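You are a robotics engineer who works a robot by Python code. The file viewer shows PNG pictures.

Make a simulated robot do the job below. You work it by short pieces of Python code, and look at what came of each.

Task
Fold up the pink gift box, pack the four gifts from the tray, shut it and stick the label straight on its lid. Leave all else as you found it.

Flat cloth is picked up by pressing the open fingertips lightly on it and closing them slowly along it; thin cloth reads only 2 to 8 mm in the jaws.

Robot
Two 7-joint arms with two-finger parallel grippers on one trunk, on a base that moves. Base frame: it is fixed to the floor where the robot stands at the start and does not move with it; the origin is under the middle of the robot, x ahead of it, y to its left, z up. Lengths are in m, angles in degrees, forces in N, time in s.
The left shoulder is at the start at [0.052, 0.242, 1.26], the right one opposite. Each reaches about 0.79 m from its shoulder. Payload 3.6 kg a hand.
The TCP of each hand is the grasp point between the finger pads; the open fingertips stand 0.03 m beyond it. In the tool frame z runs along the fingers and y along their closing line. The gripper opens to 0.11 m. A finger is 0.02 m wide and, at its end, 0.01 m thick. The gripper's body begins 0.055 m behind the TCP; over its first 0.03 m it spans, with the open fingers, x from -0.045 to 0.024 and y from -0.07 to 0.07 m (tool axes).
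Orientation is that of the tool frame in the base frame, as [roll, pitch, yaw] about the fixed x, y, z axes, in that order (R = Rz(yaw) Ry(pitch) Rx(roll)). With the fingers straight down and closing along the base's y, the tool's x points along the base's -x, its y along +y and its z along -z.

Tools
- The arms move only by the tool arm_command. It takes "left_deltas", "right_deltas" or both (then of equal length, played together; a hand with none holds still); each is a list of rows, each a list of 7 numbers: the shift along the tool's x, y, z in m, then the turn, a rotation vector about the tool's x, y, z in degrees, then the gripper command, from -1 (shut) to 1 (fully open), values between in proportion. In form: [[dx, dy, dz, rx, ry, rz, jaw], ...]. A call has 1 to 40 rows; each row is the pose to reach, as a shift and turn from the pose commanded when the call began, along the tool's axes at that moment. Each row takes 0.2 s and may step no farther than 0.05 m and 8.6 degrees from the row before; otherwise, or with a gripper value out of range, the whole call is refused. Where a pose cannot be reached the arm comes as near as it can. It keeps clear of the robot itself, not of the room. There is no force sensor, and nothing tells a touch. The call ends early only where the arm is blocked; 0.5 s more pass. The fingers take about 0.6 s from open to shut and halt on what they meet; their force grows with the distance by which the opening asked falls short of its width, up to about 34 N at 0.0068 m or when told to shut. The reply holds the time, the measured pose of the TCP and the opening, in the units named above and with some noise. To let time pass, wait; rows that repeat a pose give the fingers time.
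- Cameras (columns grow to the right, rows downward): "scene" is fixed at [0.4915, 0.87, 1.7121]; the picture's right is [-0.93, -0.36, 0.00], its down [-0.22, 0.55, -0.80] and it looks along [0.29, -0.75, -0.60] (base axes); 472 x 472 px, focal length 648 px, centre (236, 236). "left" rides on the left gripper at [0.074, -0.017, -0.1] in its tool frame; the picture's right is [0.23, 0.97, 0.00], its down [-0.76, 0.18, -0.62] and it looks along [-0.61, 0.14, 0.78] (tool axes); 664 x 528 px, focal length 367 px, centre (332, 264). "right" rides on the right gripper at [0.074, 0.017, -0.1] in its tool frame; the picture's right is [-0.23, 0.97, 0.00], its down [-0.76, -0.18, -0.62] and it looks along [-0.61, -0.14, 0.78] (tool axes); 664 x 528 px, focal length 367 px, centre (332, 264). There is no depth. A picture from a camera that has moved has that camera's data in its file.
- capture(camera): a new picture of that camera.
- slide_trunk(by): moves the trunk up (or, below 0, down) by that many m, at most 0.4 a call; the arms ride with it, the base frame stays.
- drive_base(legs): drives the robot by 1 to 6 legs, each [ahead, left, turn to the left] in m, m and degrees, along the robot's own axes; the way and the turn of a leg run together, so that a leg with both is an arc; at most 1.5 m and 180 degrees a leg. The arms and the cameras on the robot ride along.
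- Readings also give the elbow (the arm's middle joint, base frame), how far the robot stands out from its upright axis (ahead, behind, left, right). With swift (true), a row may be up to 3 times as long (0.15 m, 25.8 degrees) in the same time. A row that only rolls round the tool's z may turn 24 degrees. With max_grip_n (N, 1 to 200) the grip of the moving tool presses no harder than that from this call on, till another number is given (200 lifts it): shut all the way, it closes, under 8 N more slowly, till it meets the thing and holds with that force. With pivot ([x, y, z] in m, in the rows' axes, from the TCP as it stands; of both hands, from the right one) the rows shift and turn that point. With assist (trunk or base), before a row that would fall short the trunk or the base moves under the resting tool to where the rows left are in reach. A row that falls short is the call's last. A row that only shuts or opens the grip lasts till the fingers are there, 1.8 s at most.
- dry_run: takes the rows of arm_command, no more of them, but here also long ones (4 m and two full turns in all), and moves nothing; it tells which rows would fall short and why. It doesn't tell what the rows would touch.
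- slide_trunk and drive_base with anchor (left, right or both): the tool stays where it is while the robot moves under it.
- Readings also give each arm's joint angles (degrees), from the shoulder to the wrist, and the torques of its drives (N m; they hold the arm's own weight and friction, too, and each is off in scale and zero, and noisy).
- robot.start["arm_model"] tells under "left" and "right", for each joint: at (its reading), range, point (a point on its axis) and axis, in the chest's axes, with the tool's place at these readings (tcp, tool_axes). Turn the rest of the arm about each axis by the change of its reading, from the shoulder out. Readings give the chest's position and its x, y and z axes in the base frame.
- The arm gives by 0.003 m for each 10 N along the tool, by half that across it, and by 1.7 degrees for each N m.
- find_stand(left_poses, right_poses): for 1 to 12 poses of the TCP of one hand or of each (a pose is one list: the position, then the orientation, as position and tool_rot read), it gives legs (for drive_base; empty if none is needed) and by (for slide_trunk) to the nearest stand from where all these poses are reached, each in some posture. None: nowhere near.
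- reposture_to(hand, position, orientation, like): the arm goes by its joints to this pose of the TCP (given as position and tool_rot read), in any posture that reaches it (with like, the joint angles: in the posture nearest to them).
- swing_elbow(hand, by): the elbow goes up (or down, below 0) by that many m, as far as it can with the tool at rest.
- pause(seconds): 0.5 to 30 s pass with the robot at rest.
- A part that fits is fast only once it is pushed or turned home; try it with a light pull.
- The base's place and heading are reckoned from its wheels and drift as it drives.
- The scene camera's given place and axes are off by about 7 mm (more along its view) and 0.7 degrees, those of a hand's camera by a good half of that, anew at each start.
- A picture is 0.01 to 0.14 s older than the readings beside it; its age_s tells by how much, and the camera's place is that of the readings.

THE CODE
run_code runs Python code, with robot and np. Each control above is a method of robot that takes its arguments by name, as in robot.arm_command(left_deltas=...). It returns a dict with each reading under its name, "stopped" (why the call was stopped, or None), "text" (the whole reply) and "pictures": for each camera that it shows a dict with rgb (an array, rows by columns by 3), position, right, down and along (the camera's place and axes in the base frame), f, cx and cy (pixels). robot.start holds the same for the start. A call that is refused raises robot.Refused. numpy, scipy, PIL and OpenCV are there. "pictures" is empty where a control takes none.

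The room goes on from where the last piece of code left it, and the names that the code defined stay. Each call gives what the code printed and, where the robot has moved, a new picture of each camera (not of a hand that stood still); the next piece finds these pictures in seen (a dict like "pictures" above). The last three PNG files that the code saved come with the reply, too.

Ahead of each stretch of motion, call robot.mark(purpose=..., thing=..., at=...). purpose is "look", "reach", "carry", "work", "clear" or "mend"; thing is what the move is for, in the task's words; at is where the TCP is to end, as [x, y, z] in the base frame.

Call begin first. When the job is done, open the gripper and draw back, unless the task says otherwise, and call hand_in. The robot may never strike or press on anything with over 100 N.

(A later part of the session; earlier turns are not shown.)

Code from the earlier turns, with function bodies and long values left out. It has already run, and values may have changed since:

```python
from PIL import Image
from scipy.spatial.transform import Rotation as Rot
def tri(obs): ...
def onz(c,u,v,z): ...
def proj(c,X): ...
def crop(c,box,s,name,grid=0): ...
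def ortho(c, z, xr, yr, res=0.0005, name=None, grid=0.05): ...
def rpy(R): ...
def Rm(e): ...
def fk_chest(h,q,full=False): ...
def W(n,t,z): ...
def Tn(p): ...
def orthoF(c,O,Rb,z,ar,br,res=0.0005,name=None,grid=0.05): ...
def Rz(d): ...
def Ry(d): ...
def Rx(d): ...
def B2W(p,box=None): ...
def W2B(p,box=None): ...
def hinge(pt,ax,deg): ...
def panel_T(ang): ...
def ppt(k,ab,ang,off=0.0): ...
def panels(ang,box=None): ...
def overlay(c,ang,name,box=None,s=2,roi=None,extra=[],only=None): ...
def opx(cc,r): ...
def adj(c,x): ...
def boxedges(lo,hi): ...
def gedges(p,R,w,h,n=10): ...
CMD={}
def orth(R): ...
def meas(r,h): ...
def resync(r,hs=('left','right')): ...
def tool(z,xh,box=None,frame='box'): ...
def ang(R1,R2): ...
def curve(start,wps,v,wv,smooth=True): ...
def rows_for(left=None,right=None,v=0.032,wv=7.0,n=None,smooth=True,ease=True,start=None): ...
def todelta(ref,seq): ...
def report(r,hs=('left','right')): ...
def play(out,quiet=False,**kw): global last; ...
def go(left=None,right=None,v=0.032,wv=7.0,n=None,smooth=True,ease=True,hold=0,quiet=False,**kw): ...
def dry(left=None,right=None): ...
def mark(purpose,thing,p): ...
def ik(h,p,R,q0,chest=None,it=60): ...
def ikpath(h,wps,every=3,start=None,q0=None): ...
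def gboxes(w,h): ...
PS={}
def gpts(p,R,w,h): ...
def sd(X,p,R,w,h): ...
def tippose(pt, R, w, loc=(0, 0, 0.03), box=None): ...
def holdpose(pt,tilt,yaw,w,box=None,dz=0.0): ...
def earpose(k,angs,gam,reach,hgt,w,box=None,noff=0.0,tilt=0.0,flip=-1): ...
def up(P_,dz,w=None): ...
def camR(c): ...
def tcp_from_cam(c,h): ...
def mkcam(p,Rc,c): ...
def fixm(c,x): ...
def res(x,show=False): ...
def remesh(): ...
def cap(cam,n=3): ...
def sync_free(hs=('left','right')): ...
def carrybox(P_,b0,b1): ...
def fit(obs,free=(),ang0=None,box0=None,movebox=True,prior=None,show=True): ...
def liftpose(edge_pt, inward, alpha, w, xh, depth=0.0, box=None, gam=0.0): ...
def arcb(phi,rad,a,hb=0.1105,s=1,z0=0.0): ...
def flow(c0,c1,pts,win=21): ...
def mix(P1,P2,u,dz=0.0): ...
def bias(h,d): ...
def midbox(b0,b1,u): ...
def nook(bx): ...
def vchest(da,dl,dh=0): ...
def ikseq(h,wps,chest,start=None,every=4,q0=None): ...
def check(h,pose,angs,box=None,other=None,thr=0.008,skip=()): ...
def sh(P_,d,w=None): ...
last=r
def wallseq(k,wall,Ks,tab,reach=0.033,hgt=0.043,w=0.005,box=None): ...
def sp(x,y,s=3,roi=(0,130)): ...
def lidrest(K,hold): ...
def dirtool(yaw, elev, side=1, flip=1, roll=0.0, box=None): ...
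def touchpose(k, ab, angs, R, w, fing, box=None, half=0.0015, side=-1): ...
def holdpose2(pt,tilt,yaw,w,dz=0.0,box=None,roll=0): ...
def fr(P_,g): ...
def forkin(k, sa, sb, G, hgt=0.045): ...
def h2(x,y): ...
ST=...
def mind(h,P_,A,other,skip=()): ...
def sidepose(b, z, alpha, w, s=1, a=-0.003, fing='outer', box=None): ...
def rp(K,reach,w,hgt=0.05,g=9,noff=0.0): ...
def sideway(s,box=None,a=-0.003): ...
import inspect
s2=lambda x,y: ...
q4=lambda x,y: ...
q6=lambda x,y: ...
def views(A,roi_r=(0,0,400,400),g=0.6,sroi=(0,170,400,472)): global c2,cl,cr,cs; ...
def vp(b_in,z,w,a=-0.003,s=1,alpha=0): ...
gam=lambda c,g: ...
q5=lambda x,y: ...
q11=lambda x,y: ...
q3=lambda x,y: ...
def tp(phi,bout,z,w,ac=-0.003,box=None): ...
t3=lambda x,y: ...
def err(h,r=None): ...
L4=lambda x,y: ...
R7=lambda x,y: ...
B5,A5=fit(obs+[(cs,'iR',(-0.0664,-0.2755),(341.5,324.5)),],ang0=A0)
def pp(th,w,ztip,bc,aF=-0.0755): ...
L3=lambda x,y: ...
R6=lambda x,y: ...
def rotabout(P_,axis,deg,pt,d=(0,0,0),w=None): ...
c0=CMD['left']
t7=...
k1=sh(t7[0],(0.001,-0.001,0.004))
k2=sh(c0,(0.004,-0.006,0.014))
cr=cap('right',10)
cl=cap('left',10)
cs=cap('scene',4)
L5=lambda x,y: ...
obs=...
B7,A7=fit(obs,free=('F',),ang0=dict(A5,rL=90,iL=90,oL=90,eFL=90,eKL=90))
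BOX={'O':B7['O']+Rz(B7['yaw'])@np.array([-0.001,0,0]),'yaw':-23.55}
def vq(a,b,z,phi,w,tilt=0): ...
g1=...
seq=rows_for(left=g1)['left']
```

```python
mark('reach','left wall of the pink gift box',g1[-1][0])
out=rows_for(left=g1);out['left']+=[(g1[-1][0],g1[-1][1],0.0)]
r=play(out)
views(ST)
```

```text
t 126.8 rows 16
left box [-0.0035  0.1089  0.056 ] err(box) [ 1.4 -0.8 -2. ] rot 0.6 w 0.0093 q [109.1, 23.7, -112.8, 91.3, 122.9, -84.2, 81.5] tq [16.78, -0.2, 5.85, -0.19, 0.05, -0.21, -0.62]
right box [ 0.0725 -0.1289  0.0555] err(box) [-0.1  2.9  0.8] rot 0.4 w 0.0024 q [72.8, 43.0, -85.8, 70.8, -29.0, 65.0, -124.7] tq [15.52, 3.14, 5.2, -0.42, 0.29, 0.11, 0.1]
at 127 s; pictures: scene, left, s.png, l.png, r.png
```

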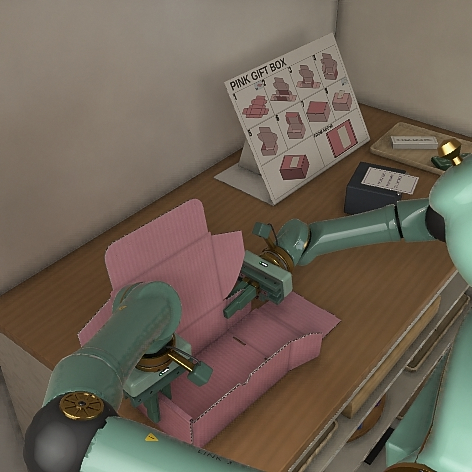

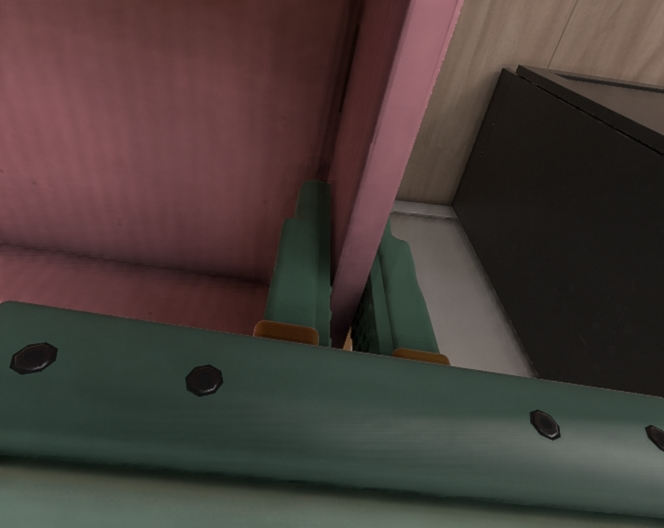

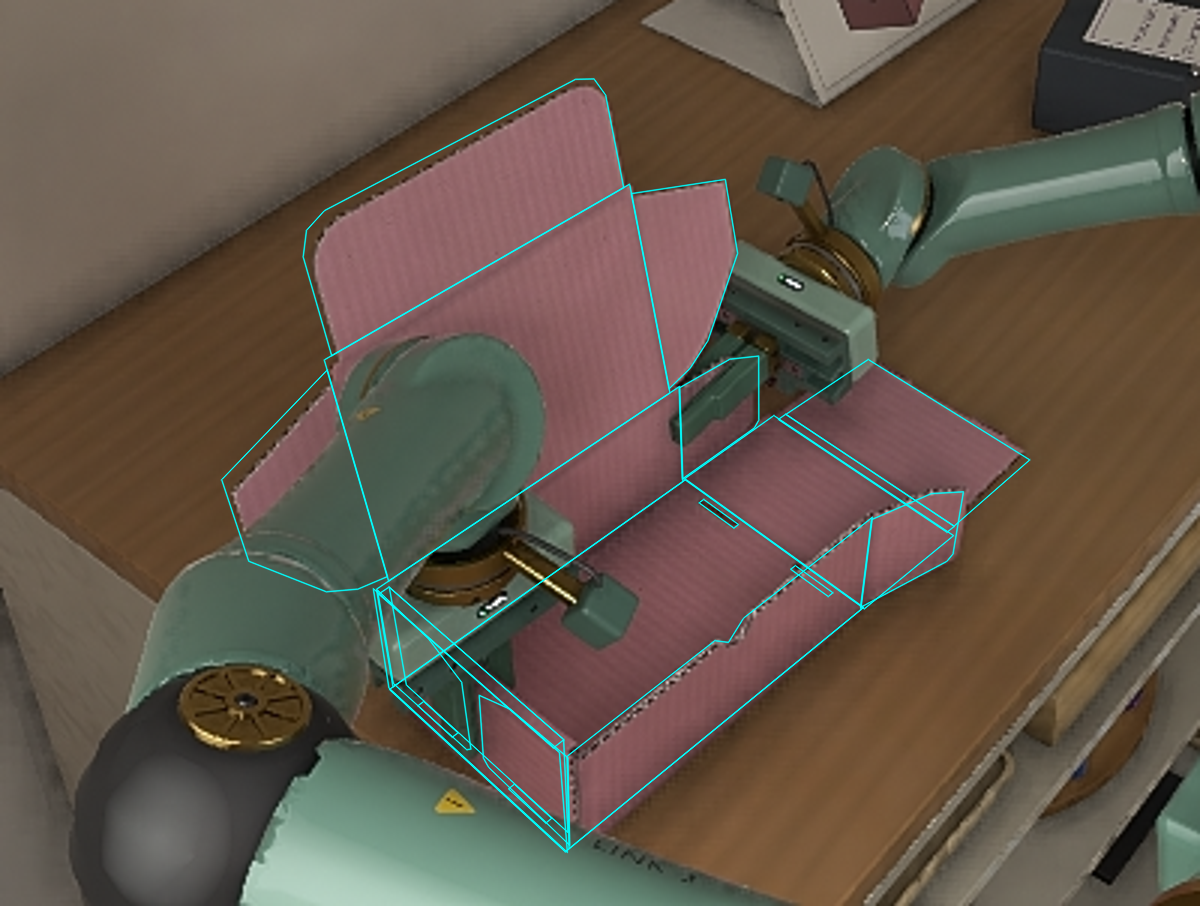

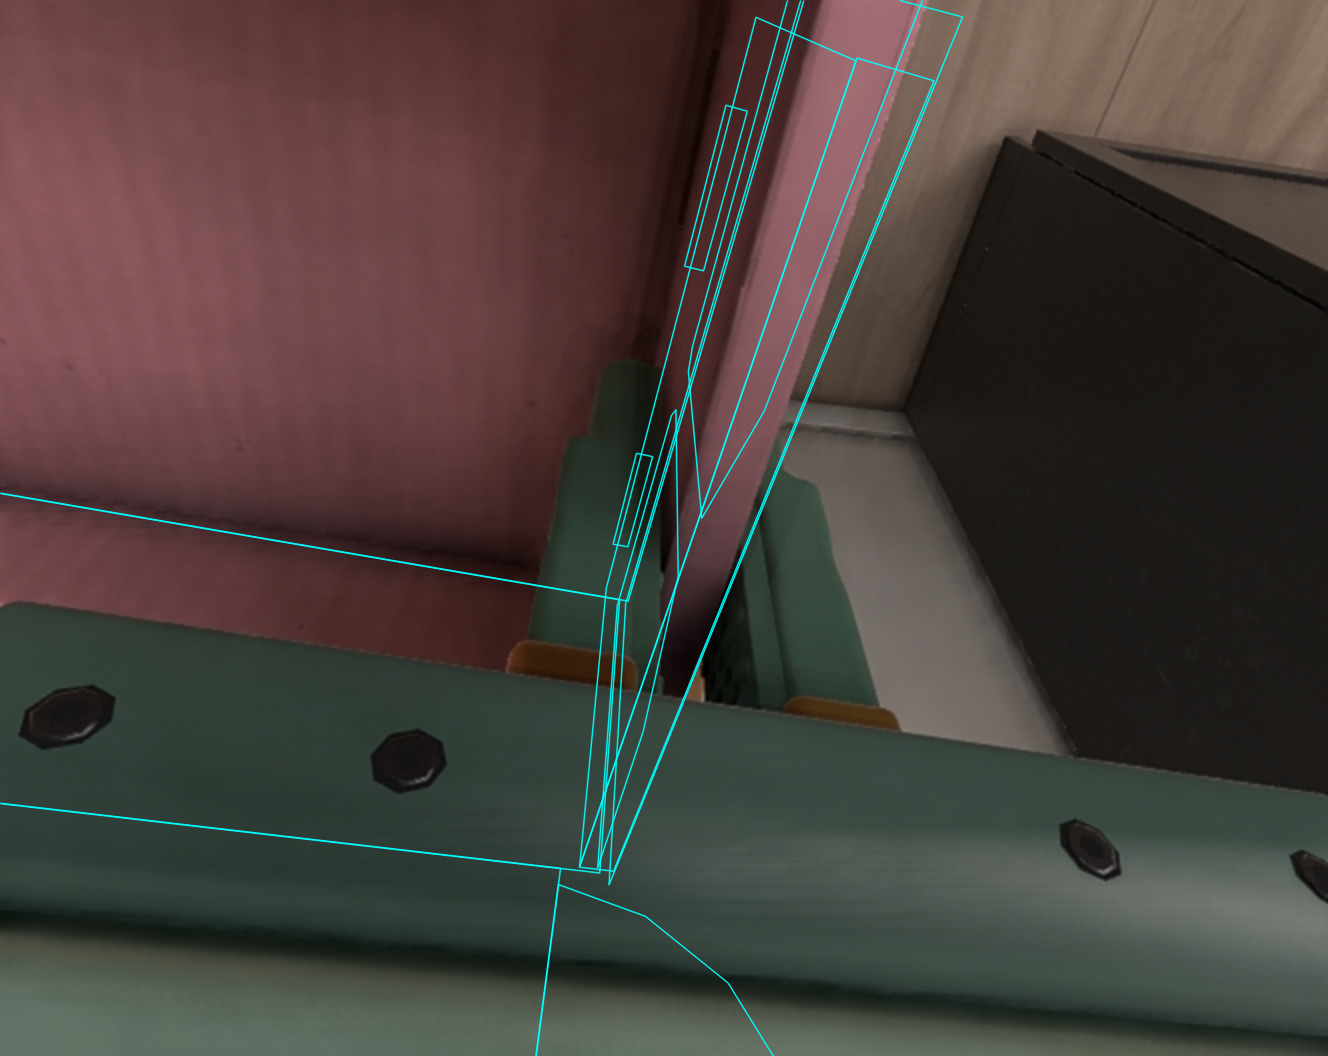

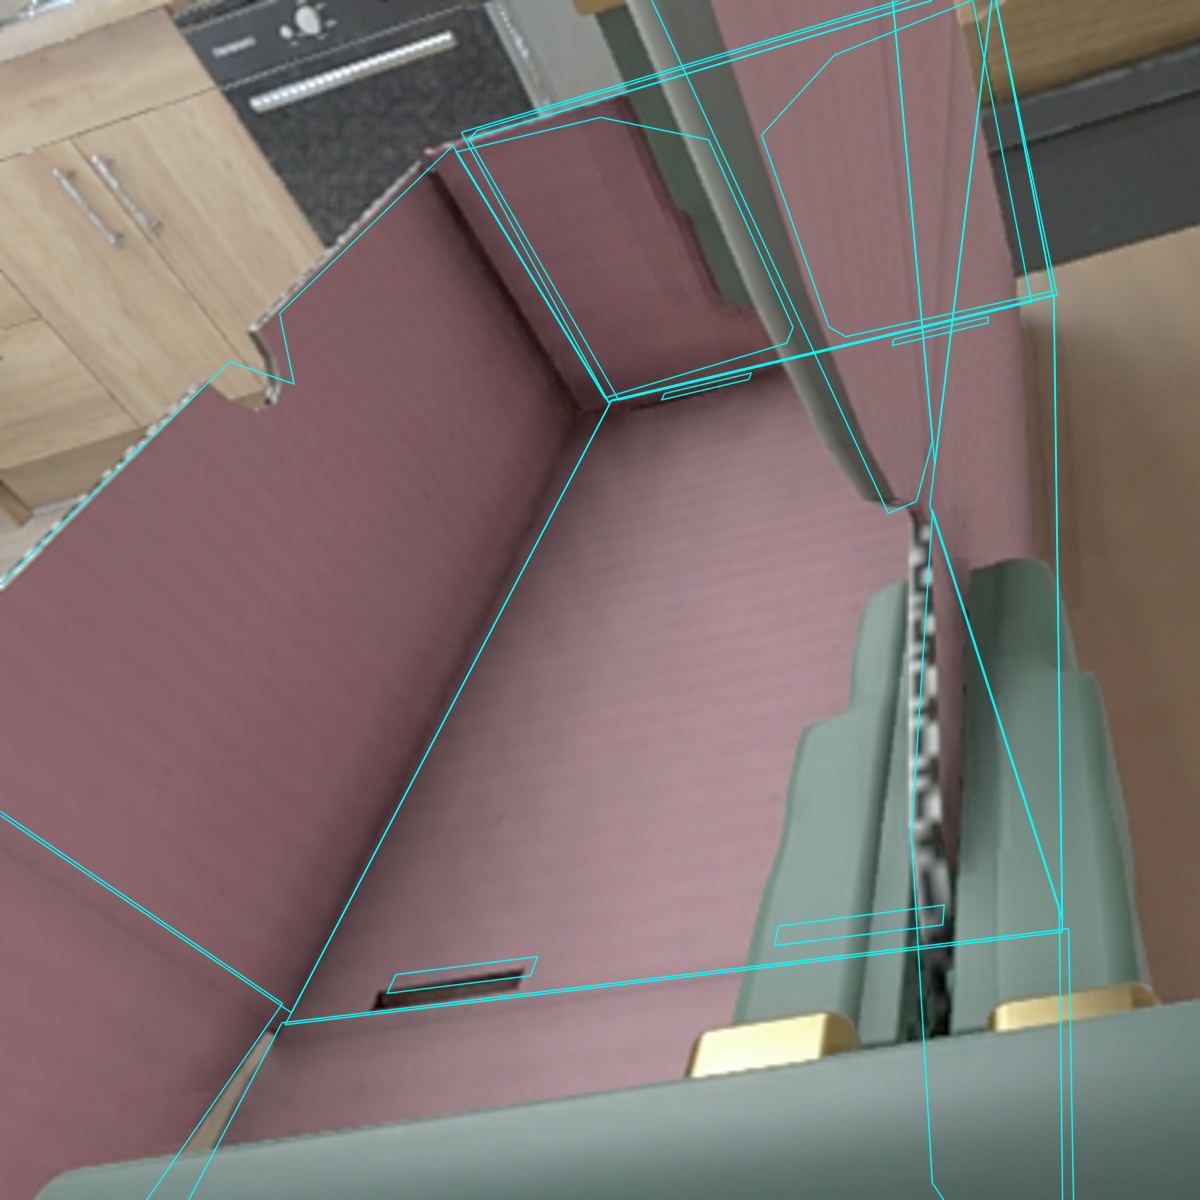

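```python
obs=[(cs,'dL',(0.26,0.172),s2(232,493)),(cs,'F',(-0.1505,0.111),s2(572,762),0),(cs,'iR',(-0.0664,-0.2755),s2(1022,453)),(cs,'eFR',(-0.132,-0.178),s2(961,493),0),(cr,'base',(-0.038,-0.1073),t3(448,989)),(cr,'base',(-0.0715,0.1045),t3(578,412)),(cr,'F',(-0.1505,0.111),t3(422,165),0),
(cl,'base',(-0.0505,0.1053),h2(718,48)),(cl,'base',(-0.0255,0.1053),h2(682,228))]
B8,A8=fit(obs,free=('F','eFR'),ang0=ST)
BOX=B8;ST.update(F=A8['F'],eFR=A8['eFR'])
print(W2B(meas(last,'left')[0]),W2B(meas(last,'right')[0]),W2B(CMD['left'][0]),W2B(CMD['right'][0]))
Rb=Rz(BOX['yaw']).T
print((Rb@CMD['right'][1]).round(2));print((Rb@dirtool(0,8,-1,-1)).round(2))
print(ang(CMD['right'][1],dirtool(0,8,-1,-1)))
```

```text
box [0.684  0.4398 0.8619] -21.56 shift [-4.8479  0.3663] {'F': 87.9, 'eFR': -12.6} res [0.1 3.8 1.6 2.8 0.8 4.  2.4 7.1 8.5]
[0.0049 0.1104 0.056 ] [ 0.0727 -0.1299  0.0555] [0.0034 0.1111 0.058 ] [ 0.0726 -0.1329  0.0547]
[[ 0.01  1.   -0.03]
 [ 0.16  0.02  0.99]
 [ 0.99 -0.02 -0.16]]
[[ 0.    1.    0.  ]
 [ 0.14  0.    0.99]
 [ 0.99  0.   -0.14]]
1.9961044927926996
at 127 s; pictures: none, as the robot has not moved
```

```python
def rq(fing,a,b,z,yaw,el,w,v=None):
    P_=tippose((a,b,z),dirtool(yaw,el,-1,-1),w,loc=(0,fing*w/2,0.03));return P_ if v is None else P_+(v,)
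c=CMD['right']
E0=[(c[0],c[1],0.016),rq(1,0.080,-0.150,0.046,0,12,0.022)]
E1=[rq(1,0.054,-0.147,0.044,0,17,0.04),rq(1,0.038,-0.132,0.043,0,22,0.06),rq(1,0.033,-0.114,0.043,0,26,0.076)]
E2=[rq(-1,-0.052,-0.165,0.043,-5,28,0.08),rq(-1,-0.075,-0.193,0.043,-3,29,0.08),rq(-1,-0.103,-0.187,0.043,5,30,0.08)]
E3=[rq(-1,-0.094,-0.160,0.043,14,31,0.08),rq(-1,-0.063,-0.155,0.043,22,33,0.08),rq(-1,-0.042,-0.147,0.043,24,35,0.08)]
E4=[rq(0,0.0,-0.140,0.043,12,40,0.082),rq(0,0.0,-0.108,0.044,4,47,0.084),rq(0,0.0,-0.069,0.044,2,52,0.086,0.02)]
EA=E0+E1+E2+E3+E4
def earmax(k,P_,lo,hi,A):
    for t in np.arange(lo,hi,1.0):
        T=panel_T(dict(A,**{k:t}));X=B2W((PS[k]@T[k].T)[:,:3])
        if min(sd(X,*P_[:3],'right'))>0.0015: return t
    return hi
seq=rows_for(right=EA,v=0.028)['right'];print(len(seq))
eK,eF=0,ST['eFR'];mK=mF=-20
for i,k in enumerate(seq):
    eK=earmax('eKR',k,max(eK-25,mK*0.5,0),175,ST);eF=earmax('eFR',k,max(eF-25,mF*0.5-6,ST['eFR']),175,ST);mK=max(mK,eK);mF=max(mF,eF)
    print(i,W2B(k[0]).round(3),round(k[2],3),eK,round(eF),check('right',k,dict(ST,eKR=eK,eFR=eF),other=CMD['left'],thr=0.008,skip=('eKR','eFR')))
q=ikpath('right',EA)
dry(right=EA)
```

```text
20
0 [ 0.073 -0.133  0.055] 0.016 0.0 -13 tip+/K 6
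1 [ 0.074 -0.159  0.053] 0.019 0.0 -12 
2 [ 0.064 -0.18   0.052] 0.025 0.0 -12 
3 [ 0.036 -0.176  0.053] 0.039 0.0 -12 
4 [ 0.012 -0.164  0.054] 0.056 0.0 -12 
5 [-0.004 -0.141  0.056] 0.075 0.0 -12 
6 [-0.007 -0.162  0.057] 0.078 0.0 -12 
7 [-0.012 -0.192  0.057] 0.08 0.0 -12 
8 [-0.029 -0.214  0.057] 0.08 0.0 -12 
9 [-0.057 -0.219  0.058] 0.08 0.0 -12 
10 [-0.066 -0.207  0.058] 0.08 0.0 -12 
11 [-0.059 -0.194  0.059] 0.08 0.0 -12 
12 [-0.036 -0.194  0.059] 0.08 0.0 19 
13 [-0.013 -0.185  0.06 ] 0.08 0.0 51 
14 [-0.007 -0.174  0.061] 0.081 0.0 60 
15 [-0.004 -0.159  0.063] 0.082 0.0 74 
16 [-0.002 -0.136  0.065] 0.084 0.0 107 
17 [-0.001 -0.116  0.067] 0.085 0.0 137 
18 [-0.    -0.097  0.068] 0.086 0.0 154 
19 [-0.001 -0.087  0.068] 0.086 0.0 158 
0 [  73.   43.  -86.   71.  -29.   65. -124.] e0.000 elbow [0.49 0.   1.05] wrist [0.74 0.11 0.95]
3 [  75.   57.  -90.   90.  -35.   53. -114.] e0.000 elbow [ 0.45 -0.05  1.08] wrist [0.68 0.09 0.98]
6 [  84.   62.  -98.   99.  -45.   53. -105.] e0.000 elbow [ 0.44 -0.07  1.11] wrist [0.66 0.09 1.01]
9 [  84.   76. -102.  120.  -52.   31.  -84.] e0.000 elbow [ 0.37 -0.1   1.13] wrist [0.56 0.08 1.02]
12 [ 103.   67. -120.  120.  -86.   15.  -28.] e0.000 elbow [ 0.42 -0.08  1.15] wrist [0.59 0.12 1.03]
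15 [ 103.   53. -113.  110.  -75.   37.  -51.] e0.000 elbow [ 0.48 -0.04  1.16] wrist [0.65 0.17 1.06]
18 [ 106.   42. -114.  106.  -81.   41.  -43.] e0.000 elbow [0.52 0.01 1.18] wrist [0.66 0.24 1.08]
every row is in reach
at 127 s; pictures: scene
```

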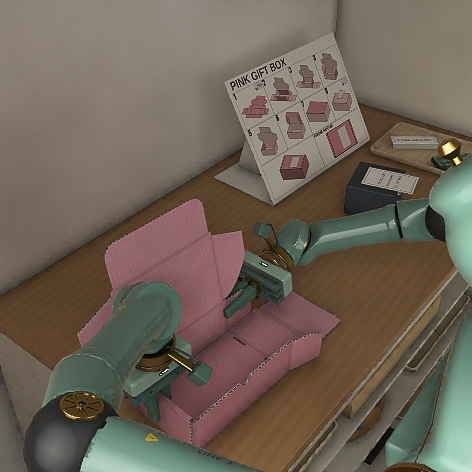

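```python
E2=[rq(-1,-0.052,-0.170,0.043,-5,28,0.08),rq(-1,-0.075,-0.198,0.043,-3,29,0.08),rq(-1,-0.106,-0.190,0.043,5,30,0.08)]
E3=[rq(-1,-0.097,-0.160,0.043,14,31,0.08),rq(-1,-0.063,-0.155,0.043,22,33,0.08),rq(-1,-0.042,-0.147,0.043,24,35,0.08)]
out=rows_for(right=E0+E1+E2+E3,v=0.023)
LH=vq(0.0034,0.1100,0.058,0,0.0)
out['left']=[LH]*len(out['right'])
mark('work','right ears of the pink gift box',E3[-1][0])
r=play(out)
A0=dict(ST,eKR=40,eFR=50)
views(A0,roi_r=(100,0,600,400))
```

```text
t 130.6 rows 17
left box [0.0044 0.1087 0.0562] err(box) [ 0.9 -1.4 -1.8] rot 0.7 w 0.0092 q [109.6, 23.7, -113.2, 91.7, 123.0, -83.9, 83.8] tq [16.95, -1.16, 6.79, -0.76, 0.26, 0.0, -0.59]
right box [-0.0184 -0.1844  0.0596] err(box) [-3.   1.3 -0.6] rot 0.3 w 0.0802 q [102.9, 67.5, -120.4, 121.6, -93.0, 13.2, -19.5] tq [11.64, -1.01, 6.13, 0.51, 0.09, -0.88, 0.12]
at 131 s; pictures: scene, right, s.png, l.png, r.png
```

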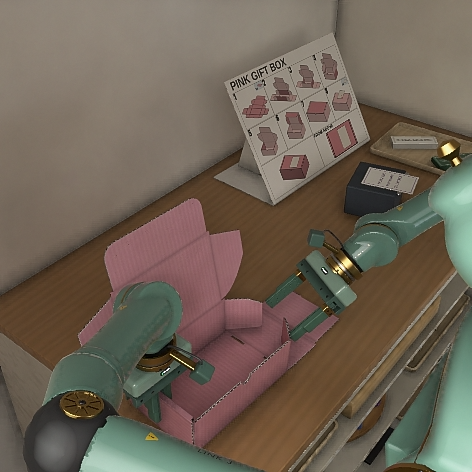

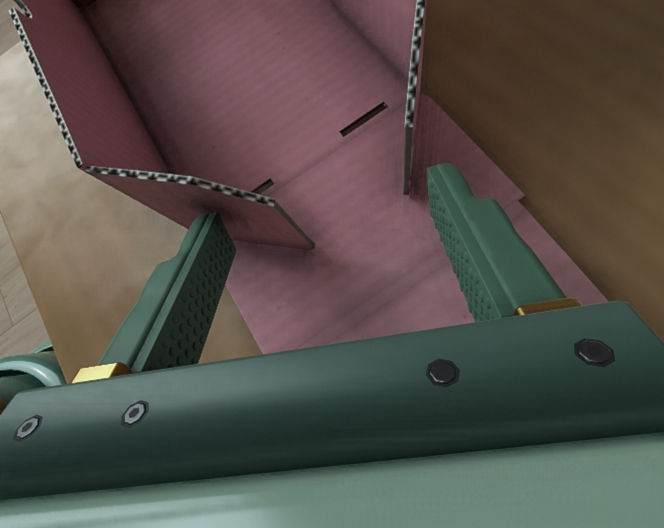

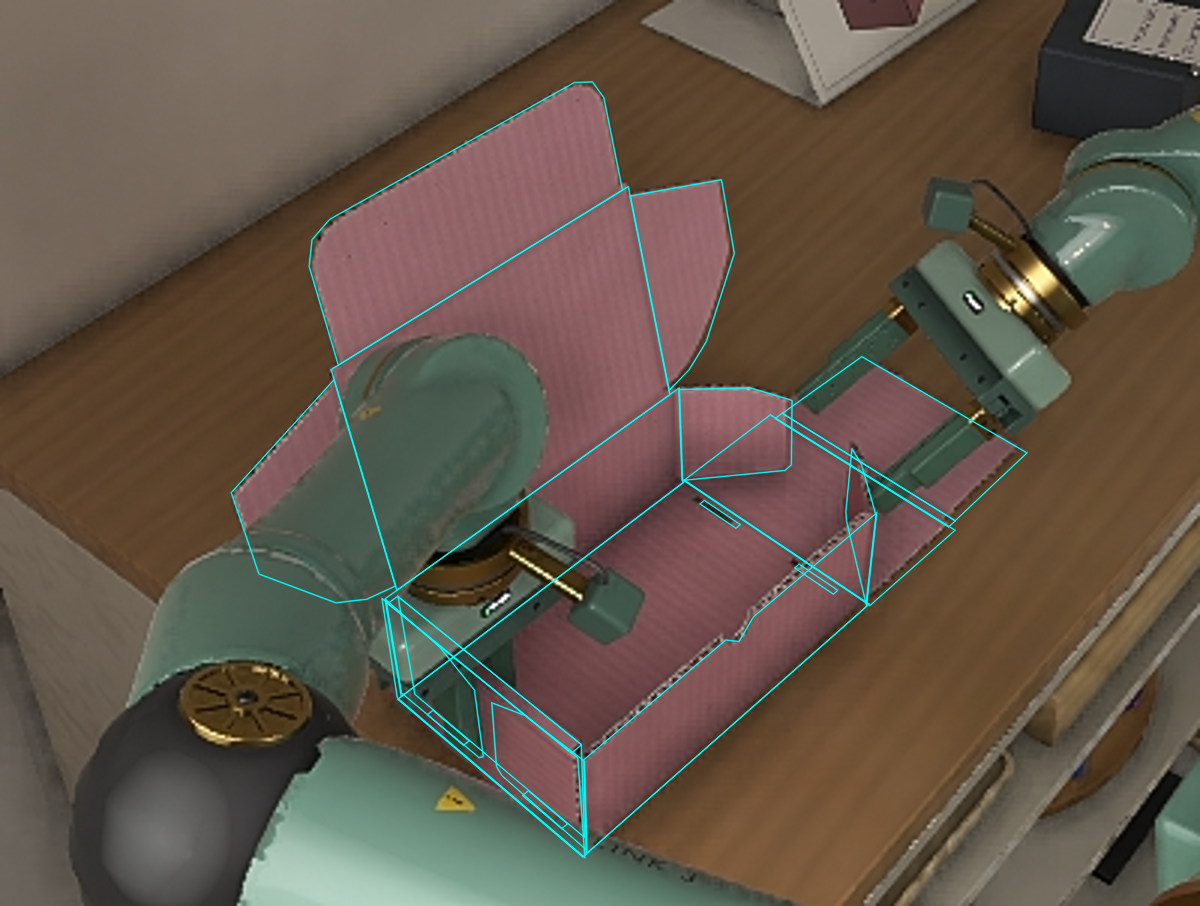

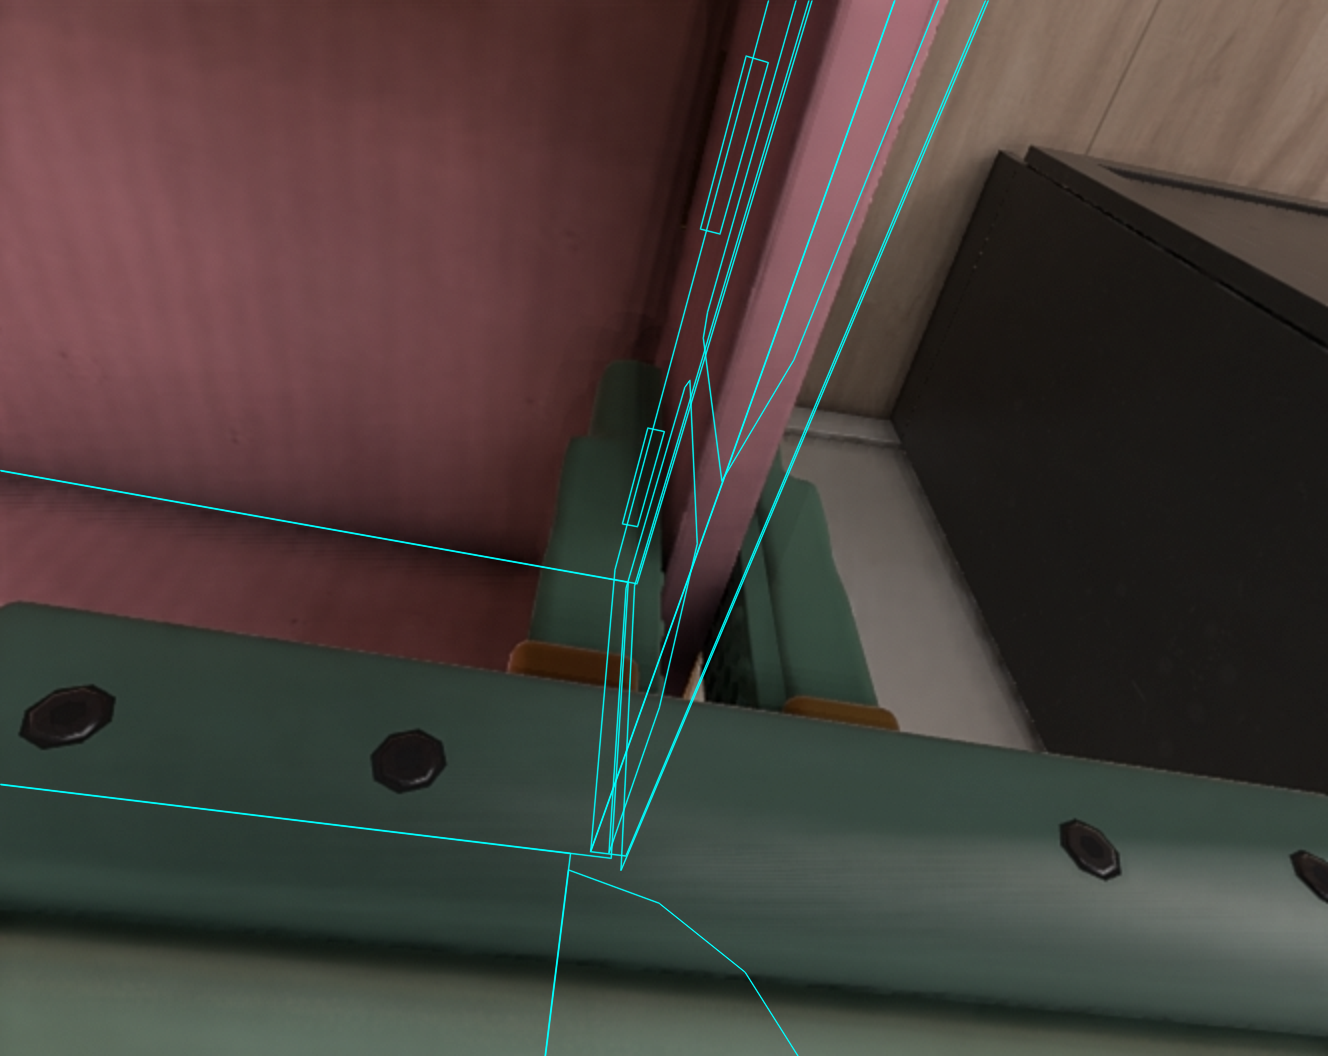

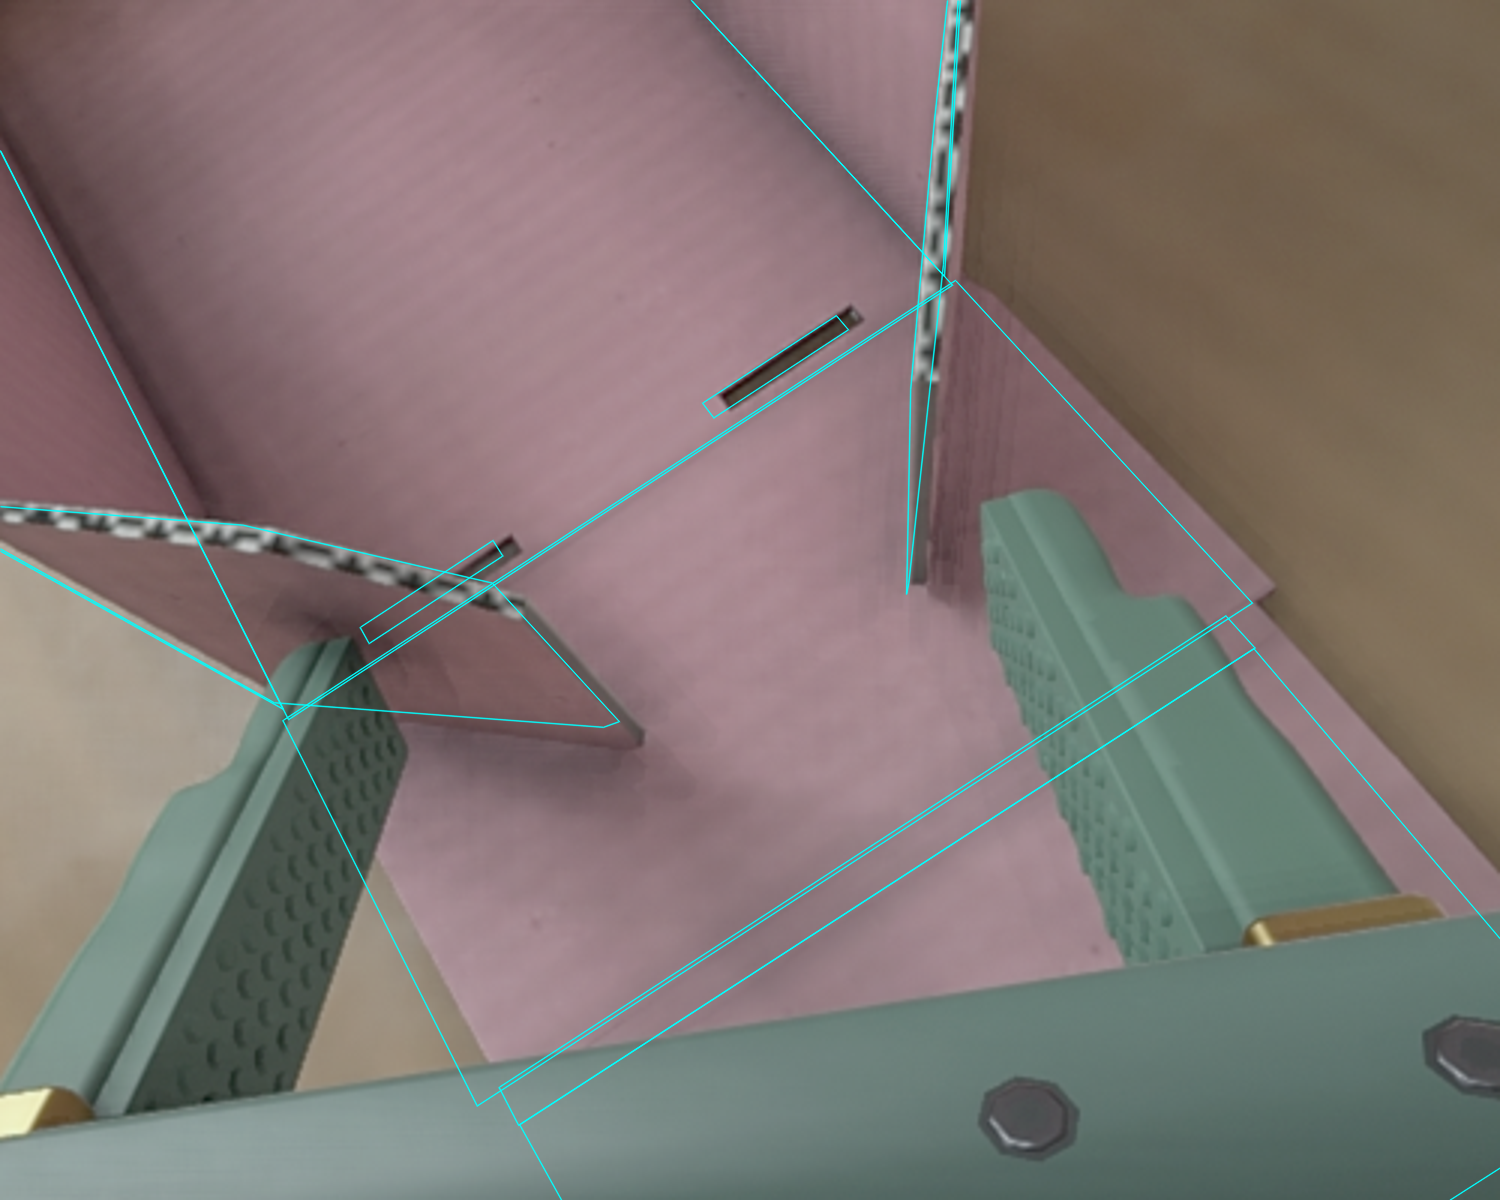

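```python
u3=lambda x,y:(100+x/3,y/3)
obs=[(cr,'base',(0.038,-0.1073),u3(790,358)),(cr,'oR',(0.0735,-0.1928),u3(1273,588)),(cr,'base',(-0.0232,-0.1073),u3(516,543)),(cr,'F',(-0.1505,-0.111),(81,167),0),(cs,'iR',(-0.0664,-0.2755),s2(1019,452)),(cs,'F',(-0.1505,0.111),s2(580,760),0),(cs,'dL',(0.26,0.172),s2(231,493)),(cs,'dR',(0.26,-0.172),s2(720,181))]
B9,A9=fit(obs,free=('F','K'),ang0=ST);BOX=B9;ST.update(F=A9['F'],K=A9['K'])
e=err('right');print(e,W2B(meas(last,'left')[0]))
E4=[rq(0,0.003,-0.142,0.043,12,40,0.082),rq(0,0.002,-0.108,0.044,4,47,0.084),rq(0,0.0015,-0.069,0.044,2,52,0.086,0.02)]
def sideR(b,z,al,w,fing='outer',a=-0.003): return sidepose(b,z,al,w,s=-1,a=a,fing=fing)
def tilted(P_,deg):
    return rotabout(P_,(1,0,0),-deg,(0,0.1145,-0.001))+tuple(P_[3:])
S0=sideR(0.305,0.052,55,0.02,'in')
X1=rq(0,0.0,-0.125,0.048,0,48,0.07)
X2=mix(rq(0,0.0,-0.19,0.065,0,45,0.05),sideR(0.19,0.08,50,0.04,'in'),0.35)
for k in E4+[X1,X2,S0]: print(W2B(k[0]).round(3),check('right',k,ST,other=CMD['left'],skip=('eKR','eFR')))
q=ikpath('right',E4+[X1,X2,S0])
p1,p2,p3,p4=sideway(-1)
q=ikpath('right',p2[1:]+p3+p4,start={'right':S0},q0=q)
dry(right=E4+[X1,X2,S0]+p2[1:]+p3+p4)
```

```text
box [0.6849 0.4382 0.8619] -20.68 shift [ 0.4521 -1.8358] {'F': 88.8, 'K': 89.1} res [0.3 1.4 1.1 3.  2.5 2.7 1.1 1.5]
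[-2.8997  1.345  -0.5842] [0.005  0.1101 0.0562]
[-0.002 -0.164  0.062] 
[ 0.001 -0.128  0.066] 
[ 0.001 -0.087  0.068] 
[-0.    -0.145  0.07 ] 
[-0.001 -0.219  0.083] 
[-0.003 -0.341  0.053] 
0 [ 101.   66. -117.  118.  -80.   18.  -36.] e0.000 elbow [ 0.42 -0.08  1.15] wrist [0.59 0.12 1.04]
3 [ 103.   52. -111.  107.  -74.   40.  -55.] e0.000 elbow [ 0.49 -0.03  1.16] wrist [0.66 0.18 1.07]
6 [ 104.   46. -111.  105.  -77.   44.  -53.] e0.000 elbow [ 0.51 -0.01  1.17] wrist [0.67 0.21 1.08]
9 [ 100.   59. -106.  106.  -71.   51.  -84.] e0.000 elbow [ 0.46 -0.06  1.15] wrist [0.66 0.13 1.07]
12 [  96.   66. -101.  104.  -67.   56. -115.] e0.000 elbow [ 0.43 -0.08  1.14] wrist [0.66 0.08 1.07]
15 [  91.   71.  -97.  101.  -62.   61. -147.] e0.000 elbow [ 0.4  -0.09  1.14] wrist [0.65 0.03 1.06]
18 [  65.   73.  -68.   94.  -68.   73. -172.] e0.015 elbow [ 0.38 -0.1   1.1 ] wrist [ 0.65 -0.02  1.05]
21 [  35.   62.  -25.   87.  -90.   95. -172.] e0.098 elbow [ 0.36 -0.08  1.03] wrist [ 0.65 -0.06  1.02]
0 [  33.   59.  -24.   87.  -90.   93. -172.] e0.098 elbow [ 0.36 -0.07  1.01] wrist [ 0.65 -0.04  1.  ]
3 [  30.   50.  -16.   93.  -90.   93. -172.] e0.069 elbow [ 0.37 -0.04  0.98] wrist [0.65 0.   1.01]
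6 [  36.   44.  -25.  101.  -91.   80. -172.] e0.015 elbow [ 0.4  -0.02  0.96] wrist [0.66 0.09 1.02]
9 [  52.   43.  -40.  106. -109.   83. -156.] e0.000 elbow [ 0.45 -0.01  1.  ] wrist [0.66 0.17 1.08]
12 [  69.   40.  -57.  106. -124.   96. -146.] e0.000 elbow [0.5  0.01 1.04] wrist [0.67 0.23 1.12]
15 [  85.   31.  -75.  101. -133.  109. -143.] e0.000 elbow [0.54 0.06 1.1 ] wrist [0.67 0.31 1.14]
18 [  89.   29.  -86.   99. -135.  110. -142.] e0.000 elbow [0.55 0.07 1.11] wrist [0.67 0.33 1.11]
right hand would fall short: row 6, 7, 8, 9, 10, 11 (row 6: joint 7 at its end (1 is at the shoulder); short by 0.04 m and 19.0 degrees; another posture of the arm reaches the last pose; with assist the robot looks for a place from which the rows are in reach)
at 131 s; pictures: scene
```

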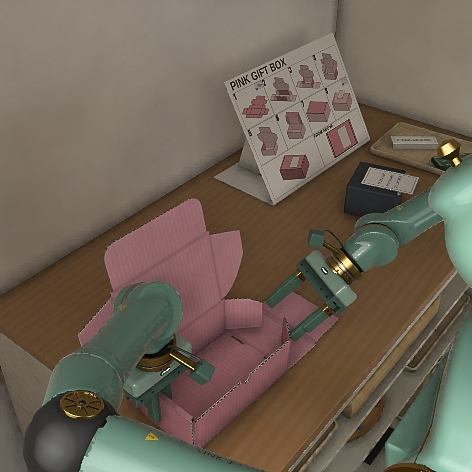

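```python
def sideR(b,z,al,w,fing='outer',a=0.0,tilt=15):
    R=tool((0,np.sin(np.radians(al)),-np.cos(np.radians(al))),(1,0,0))@Ry(tilt)
    y=w/2 if fing=='outer' else -(w/2+0.01)
    return tippose((a,-b,z),R,w,loc=(-0.008,y,0.03))
print((Rz(BOX['yaw']).T@sideR(0.11,0.03,0,0.02)[1]).round(2))
S0=sideR(0.305,0.045,55,0.02,'in');S1=sideR(0.258,0.041,55,0.02,'in')
X1=rq(0,0.0,-0.125,0.048,0,48,0.07)
X2=mix(rq(0,0.0,-0.20,0.08,0,45,0.05),sideR(0.20,0.10,50,0.04,'in'),0.35)
X3=mix(rq(0,0.0,-0.28,0.10,0,45,0.04),sideR(0.28,0.115,52,0.03,'in'),0.75)
Q2=[sideR(0.113+0.144*np.cos(np.radians(f)),0.144*np.sin(np.radians(f)),al,w,'in') for f,al,w in((24,60,0.028),(37,66,0.045),(50,70,0.062))]+[sideR(0.175,0.052,72,0.063),sideR(0.140,0.055,70,0.063),sideR(0.1160,0.055,65,0.062)]
Q3=[sideR(0.1155,0.055,al,w,a=a,tilt=t) for al,w,a,t in[(55,0.061,0.002,16),(45,0.06,0.004,18),(30,0.058,0.008,20),(15,0.056,0.012,23)]]
Q4=[sideR(0.115,z,al,w,a=0.018,tilt=25) for z,al,w in[(0.048,5,0.054),(0.034,0,0.046),(0.025,0,0.03),(0.022,0,0.014)]]
q=ikpath('right',E4+[X1,X2,X3,S0,S1]+Q2+Q3+Q4,every=4)
dry(right=E4+[X1,X2,X3,S0,S1]+Q2+Q3+Q4)
Ar=dict(ST,eKR=88,eFR=88)
for k in [X2,X3,S0,S1]: print(W2B(k[0]).round(3),check('right',k,Ar,other=CMD['left'],thr=0.012))
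for k,o in zip(Q2,(24,37,50,62,75,90)): print(W2B(k[0]).round(3),check('right',k,dict(Ar,oR=o,rR=0 if o<60 else (o-55)/2,iR=0 if o<60 else (o-55)/2),other=CMD['left'],thr=0.012))
for k,o in zip(Q3+Q4,(50,62,82,102,118,135,158,178)): print(W2B(k[0]).round(3),check('right',k,dict(Ar,oR=90,rR=o/2,iR=o/2),other=CMD['left'],thr=0.012,skip=('eKR','eFR')))
```

```text
[[ 0.97  0.    0.26]
 [ 0.   -1.    0.  ]
 [ 0.26  0.   -0.97]]
0 [ 101.   66. -117.  118.  -79.   19.  -37.] e0.000 elbow [ 0.42 -0.08  1.15] wrist [0.6  0.12 1.04]
4 [ 105.   46. -112.  106.  -77.   41.  -49.] e0.000 elbow [ 0.51 -0.01  1.17] wrist [0.66 0.21 1.07]
8 [ 101.   57. -108.  106.  -69.   49.  -63.] e0.000 elbow [ 0.46 -0.05  1.16] wrist [0.66 0.14 1.07]
12 [ 101.   70. -106.  106.  -61.   53.  -50.] e0.000 elbow [ 0.41 -0.09  1.16] wrist [0.65 0.06 1.09]
16 [ 102.   79. -105.  104.  -56.   58.  -35.] e0.000 elbow [ 0.36 -0.11  1.16] wrist [ 0.63 -0.01  1.09]
20 [  92.   80. -108.   98.  -42.   50.  -27.] e0.000 elbow [ 0.35 -0.11  1.14] wrist [ 0.61 -0.05  1.02]
24 [  84.   75. -100.  105.  -23.   40.  -28.] e0.000 elbow [ 0.37 -0.1   1.13] wrist [0.61 0.02 1.01]
28 [ 101.   60. -115.  115.  -27.   13.   -1.] e0.000 elbow [ 0.45 -0.06  1.15] wrist [0.62 0.15 1.04]
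32 [ 139.   28. -147.  120.    8.   -6.   -3.] e0.061 elbow [0.5  0.06 1.32] wrist [0.61 0.25 1.13]
36 [ 139.   11. -146.  115.   85.  -35.  -58.] e0.000 elbow [0.52 0.15 1.34] wrist [0.61 0.32 1.12]
39 [ 133.    9. -145.  113.   86.  -47.  -56.] e0.000 elbow [0.54 0.16 1.31] wrist [0.61 0.33 1.09]
every row is in reach
[-0.    -0.229  0.1  ] 
[-0.    -0.315  0.116] 
[-0.    -0.342  0.046] 
[-0.    -0.295  0.042] tip+/iR 9, tip+/table 9
[-0.    -0.283  0.053] tip-/iR -2, fin-/iR 5
[-0.   -0.27  0.07] tip-/iR 1, fin-/iR 5
[-0.    -0.249  0.082] tip-/iR 1, fin-/iR 8
[-0.    -0.195  0.092] tip-/iR -4, fin-/iR -1
[-0.    -0.158  0.095] tip+/oR 11, tip-/iR -5, fin-/iR 6
[-0.    -0.131  0.096] tip+/eFR 5, tip+/eKR 5, tip+/oR 3, tip-/iR -2
[ 0.001 -0.123  0.098] tip+/oR 3, tip-/iR -2
[ 0.002 -0.116  0.098] tip+/oR 2, tip-/iR -4
[ 0.005 -0.106  0.096] tip+/oR 3, tip-/iR -4
[ 0.008 -0.096  0.092] tip+/oR 3, fin+/oR 8, tip+/rR 9, fin+/rR 9, tip-/iR -2
[ 0.013 -0.091  0.081] tip+/oR 2, fin+/oR 4, tip+/rR 5, fin+/rR 5, tip+/iR 11, tip-/iR -2, fin+/iR 11
[ 0.013 -0.092  0.065] tip+/oR 2, fin+/oR 2, fin+/rR 2, tip-/iR -4, fin+/iR 8, fin-/iR 8
[ 0.013 -0.1    0.056] tip+/oR 2, fin+/oR 2, car+/oR 9, fin+/rR 2, car+/rR 9, tip-/iR 0, fin+/iR 9, fin-/iR 7, car+/iR 11
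[ 0.013 -0.108  0.053] tip+/oR 2, tip-/oR 12, fin+/oR 2, fin-/oR 12, car+/oR 6, car-/oR 12, fin+/rR 2, fin-/rR 5, car+/rR 6, car-/rR 7, tip+/iR 10, tip-/iR 3, fin+/iR 9, fin-/iR 4, car+/iR 9, car-/iR 7
at 131 s; pictures: scene
```

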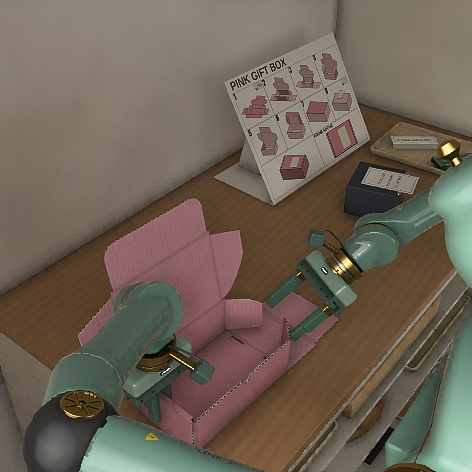

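```python
def rside(t0,t1,a0=-0.02):
    S0=sideR(0.305,0.045,55,0.02,'in',a0,t0);S1=sideR(0.258,0.041,55,0.02,'in',a0,t0)
    Q2=[sideR(0.113+0.144*np.cos(np.radians(f)),0.144*np.sin(np.radians(f)),al,w,'in',a0,t0) for f,al,w in((24,60,0.028),(37,66,0.045),(50,70,0.062))]+[sideR(b,z,al,w,'outer',a0,t0) for b,z,al,w in[(0.175,0.052,72,0.063),(0.140,0.055,70,0.063),(0.1160,0.055,65,0.062)]]
    Q3=[sideR(0.1155,0.055,al,w,a=a0,tilt=t0+(t1-t0)*u) for al,w,u in[(55,0.061,0.1),(45,0.06,0.3),(30,0.058,0.5),(15,0.056,0.8)]]
    Q4=[sideR(0.115,z,al,w,a=a0,tilt=t1) for z,al,w in[(0.048,5,0.054),(0.034,0,0.046),(0.025,0,0.03),(0.022,0,0.014)]]
    return S0,S1,Q2,Q3,Q4
for t0,t1 in[(-8,0),(0,0)]:
    S0,S1,Q2,Q3,Q4=rside(t0,t1)
    X2=mix(rq(0,0.0,-0.20,0.08,0,45,0.05),sideR(0.20,0.10,50,0.04,'in',-0.01,t0),0.35)
    X3=mix(rq(0,0.0,-0.28,0.10,0,45,0.04),sideR(0.28,0.115,52,0.03,'in',-0.02,t0),0.75)
    print(t0,t1);q=ikpath('right',E4+[X1,X2,X3,S0,S1]+Q2+Q3+Q4+[sideR(0.115,0.018,0,0.014,a=0.015,tilt=25)],every=4)
    print([check('right',k,dict(Ar,oR=90,rR=o/2,iR=o/2),other=CMD['left'],thr=0.015,skip=('eKR','eFR','oR','rR','iR')) for k,o in zip(Q3+Q4,(50,62,82,102,118,135,158,178))])
```

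```text
-8 0
0 [ 101.   66. -117.  118.  -79.   19.  -37.] e0.000 elbow [ 0.42 -0.08  1.15] wrist [0.6  0.12 1.04]
4 [ 105.   46. -112.  106.  -77.   41.  -49.] e0.000 elbow [ 0.51 -0.01  1.17] wrist [0.66 0.21 1.07]
8 [ 102.   56. -109.  104.  -69.   52.  -63.] e0.000 elbow [ 0.47 -0.05  1.16] wrist [0.67 0.14 1.08]
12 [ 105.   65. -108.  100.  -63.   66.  -54.] e0.000 elbow [ 0.43 -0.08  1.17] wrist [0.67 0.06 1.1 ]
16 [ 106.   70. -109.   92.  -61.   81.  -43.] e0.000 elbow [ 0.4  -0.09  1.17] wrist [ 0.67 -0.01  1.1 ]
20 [  95.   68. -111.   81.  -51.   83.  -36.] e0.000 elbow [ 0.41 -0.09  1.14] wrist [ 0.67 -0.05  1.01]
24 [  89.   64. -103.   89.  -36.   73.  -33.] e0.000 elbow [ 0.43 -0.08  1.12] wrist [0.68 0.02 1.01]
28 [  98.   53. -107.   99.  -40.   50.   -6.] e0.000 elbow [ 0.48 -0.04  1.14] wrist [0.68 0.15 1.05]
32 [ 120.   39. -125.  104.  -63.   47.   31.] e0.000 elbow [0.52 0.02 1.23] wrist [0.68 0.23 1.12]
36 [ 128.   18. -133.  102.  -78.   58.   52.] e0.000 elbow [0.54 0.12 1.29] wrist [0.67 0.33 1.13]
40 [ 130.   15. -140.  110. -104.   51.   81.] e0.000 elbow [0.54 0.13 1.29] wrist [0.62 0.33 1.09]
42 [ 129.   13. -141.  113. -123.   53.   97.] e0.000 elbow [0.55 0.14 1.29] wrist [0.61 0.33 1.08]
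['cam/dR 15', 'cam/dR 1', 'cam/dR -7', 'cam/dR -0', 'cam/lid 3, cam/tuck 14, cam/dR 2', 'cam/lid 0, cam/dR -0', 'cam/lid -1, cam/dR -2', 'cam/lid 6, cam/dR -2']
0 0
0 [ 101.   66. -117.  118.  -79.   19.  -37.] e0.000 elbow [ 0.42 -0.08  1.15] wrist [0.6  0.12 1.04]
4 [ 105.   46. -112.  106.  -77.   41.  -49.] e0.000 elbow [ 0.51 -0.01  1.17] wrist [0.66 0.21 1.07]
8 [ 102.   57. -108.  105.  -69.   51.  -63.] e0.000 elbow [ 0.47 -0.05  1.16] wrist [0.67 0.14 1.08]
12 [ 104.   67. -107.  102.  -62.   61.  -52.] e0.000 elbow [ 0.42 -0.08  1.16] wrist [0.66 0.06 1.09]
16 [ 105.   75. -108.   98.  -59.   73.  -39.] e0.000 elbow [ 0.38 -0.1   1.16] wrist [ 0.65 -0.01  1.1 ]
20 [  94.   74. -110.   89.  -48.   71.  -31.] e0.000 elbow [ 0.38 -0.1   1.14] wrist [ 0.64 -0.06  1.02]
24 [  88.   69. -102.   97.  -31.   60.  -30.] e0.000 elbow [ 0.4  -0.09  1.13] wrist [0.65 0.02 1.01]
28 [  99.   56. -110.  107.  -39.   37.   -1.] e0.000 elbow [ 0.47 -0.05  1.15] wrist [0.65 0.15 1.05]
32 [ 125.   38. -132.  109.  -61.   37.   36.] e0.000 elbow [0.51 0.02 1.25] wrist [0.66 0.23 1.12]
36 [ 131.   15. -138.  102.  -71.   53.   51.] e0.000 elbow [0.54 0.13 1.3 ] wrist [0.67 0.33 1.13]
40 [ 133.   10. -145.  110.  -98.   44.   82.] e0.000 elbow [0.54 0.16 1.31] wrist [0.62 0.33 1.09]
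42 [ 133.    8. -146.  113. -119.   46.  102.] e0.000 elbow [0.54 0.17 1.31] wrist [0.61 0.33 1.08]
['', 'cam/dR 8', 'cam/dR 1', 'cam/dR 3', 'cam/lid 3, cam/tuck 14, cam/dR 2', 'cam/lid 0, cam/dR -0', 'cam/lid -1, cam/dR -2', 'cam/lid 6, cam/dR -2']
at 131 s; pictures: none, as the robot has not moved
```

```python
S0,S1,Q2,Q3,Q4=rside(8,12,-0.025)
X2=mix(rq(0,0.0,-0.20,0.085,0,45,0.05),sideR(0.20,0.105,50,0.04,'in',-0.01,8),0.35)
X3=mix(rq(0,0.0,-0.285,0.10,0,45,0.04),sideR(0.285,0.115,52,0.03,'in',-0.02,8),0.75)
print([check('right',k,dict(Ar,oR=90,rR=o/2,iR=o/2),other=CMD['left'],thr=0.02,skip=('eKR','eFR','oR','rR','iR','F','base')) for k,o in zip(Q3+Q4,(50,62,82,102,118,135,158,178))])
mark('work','right ears of the pink gift box',E4[-1][0])
r=go(right=E4,v=0.023,hold=1)
cr_ear=cap('right',2)
LH=CMD['left'];LT=tilted(LH,8)
out=rows_for(right=[X1,X2,X3,S0],v=0.03)
N=len(out['right']);n0=N-7
out['left']=[LH if i<n0 else tilted(LH,8*min(1,(i-n0+1)/6)) for i in range(N)]
mark('reach','right side wall of the pink gift box',S0[0])
r=play(out)
Image.fromarray(cr_ear['rgb']).save('e.png')
cs=cap('scene',4);cr=cap('right',3)
crop(cs,(130,200,380,450),4,'s.png',20)
```

```text
['', '', '', '', '', '', '', '']
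t 132.5 rows 8
left box [0.0049 0.1105 0.056 ] err(box) [ 0.8 -1.  -2. ] rot 0.1 w 0.0091 q [109.4, 23.7, -113.1, 91.6, 123.1, -84.1, 83.2] tq [17.2, -0.49, 7.29, -0.7, 0.18, 0.69, -0.15]
right box [ 0.0011 -0.09    0.0683] err(box) [ 0.2 -2.6  0.6] rot 0.2 w 0.0854 q [107.9, 41.9, -115.7, 104.9, -76.5, 40.7, -46.9] tq [14.38, -1.55, 6.88, -0.56, 0.35, -0.57, 0.07]
t 137.2 rows 17
left box [0.0034 0.1187 0.0566] err(box) [-0.7 -1.1 -1.3] rot 0.4 w 0.0091 q [106.9, 29.6, -109.5, 93.2, 122.8, -79.8, 76.9] tq [17.6, -0.22, 7.11, -1.07, 0.1, 0.4, -0.18]
right box [-0.0221 -0.342   0.0463] err(box) [-0.9 -0.3  0. ] rot 0.2 w 0.0203 q [98.5, 80.0, -115.1, 97.1, -43.6, 58.0, -27.6] tq [9.92, -0.1, 6.2, 0.06, 0.56, 0.19, 0.11]
at 137 s; pictures: scene, right, left, e.png, s.png
```

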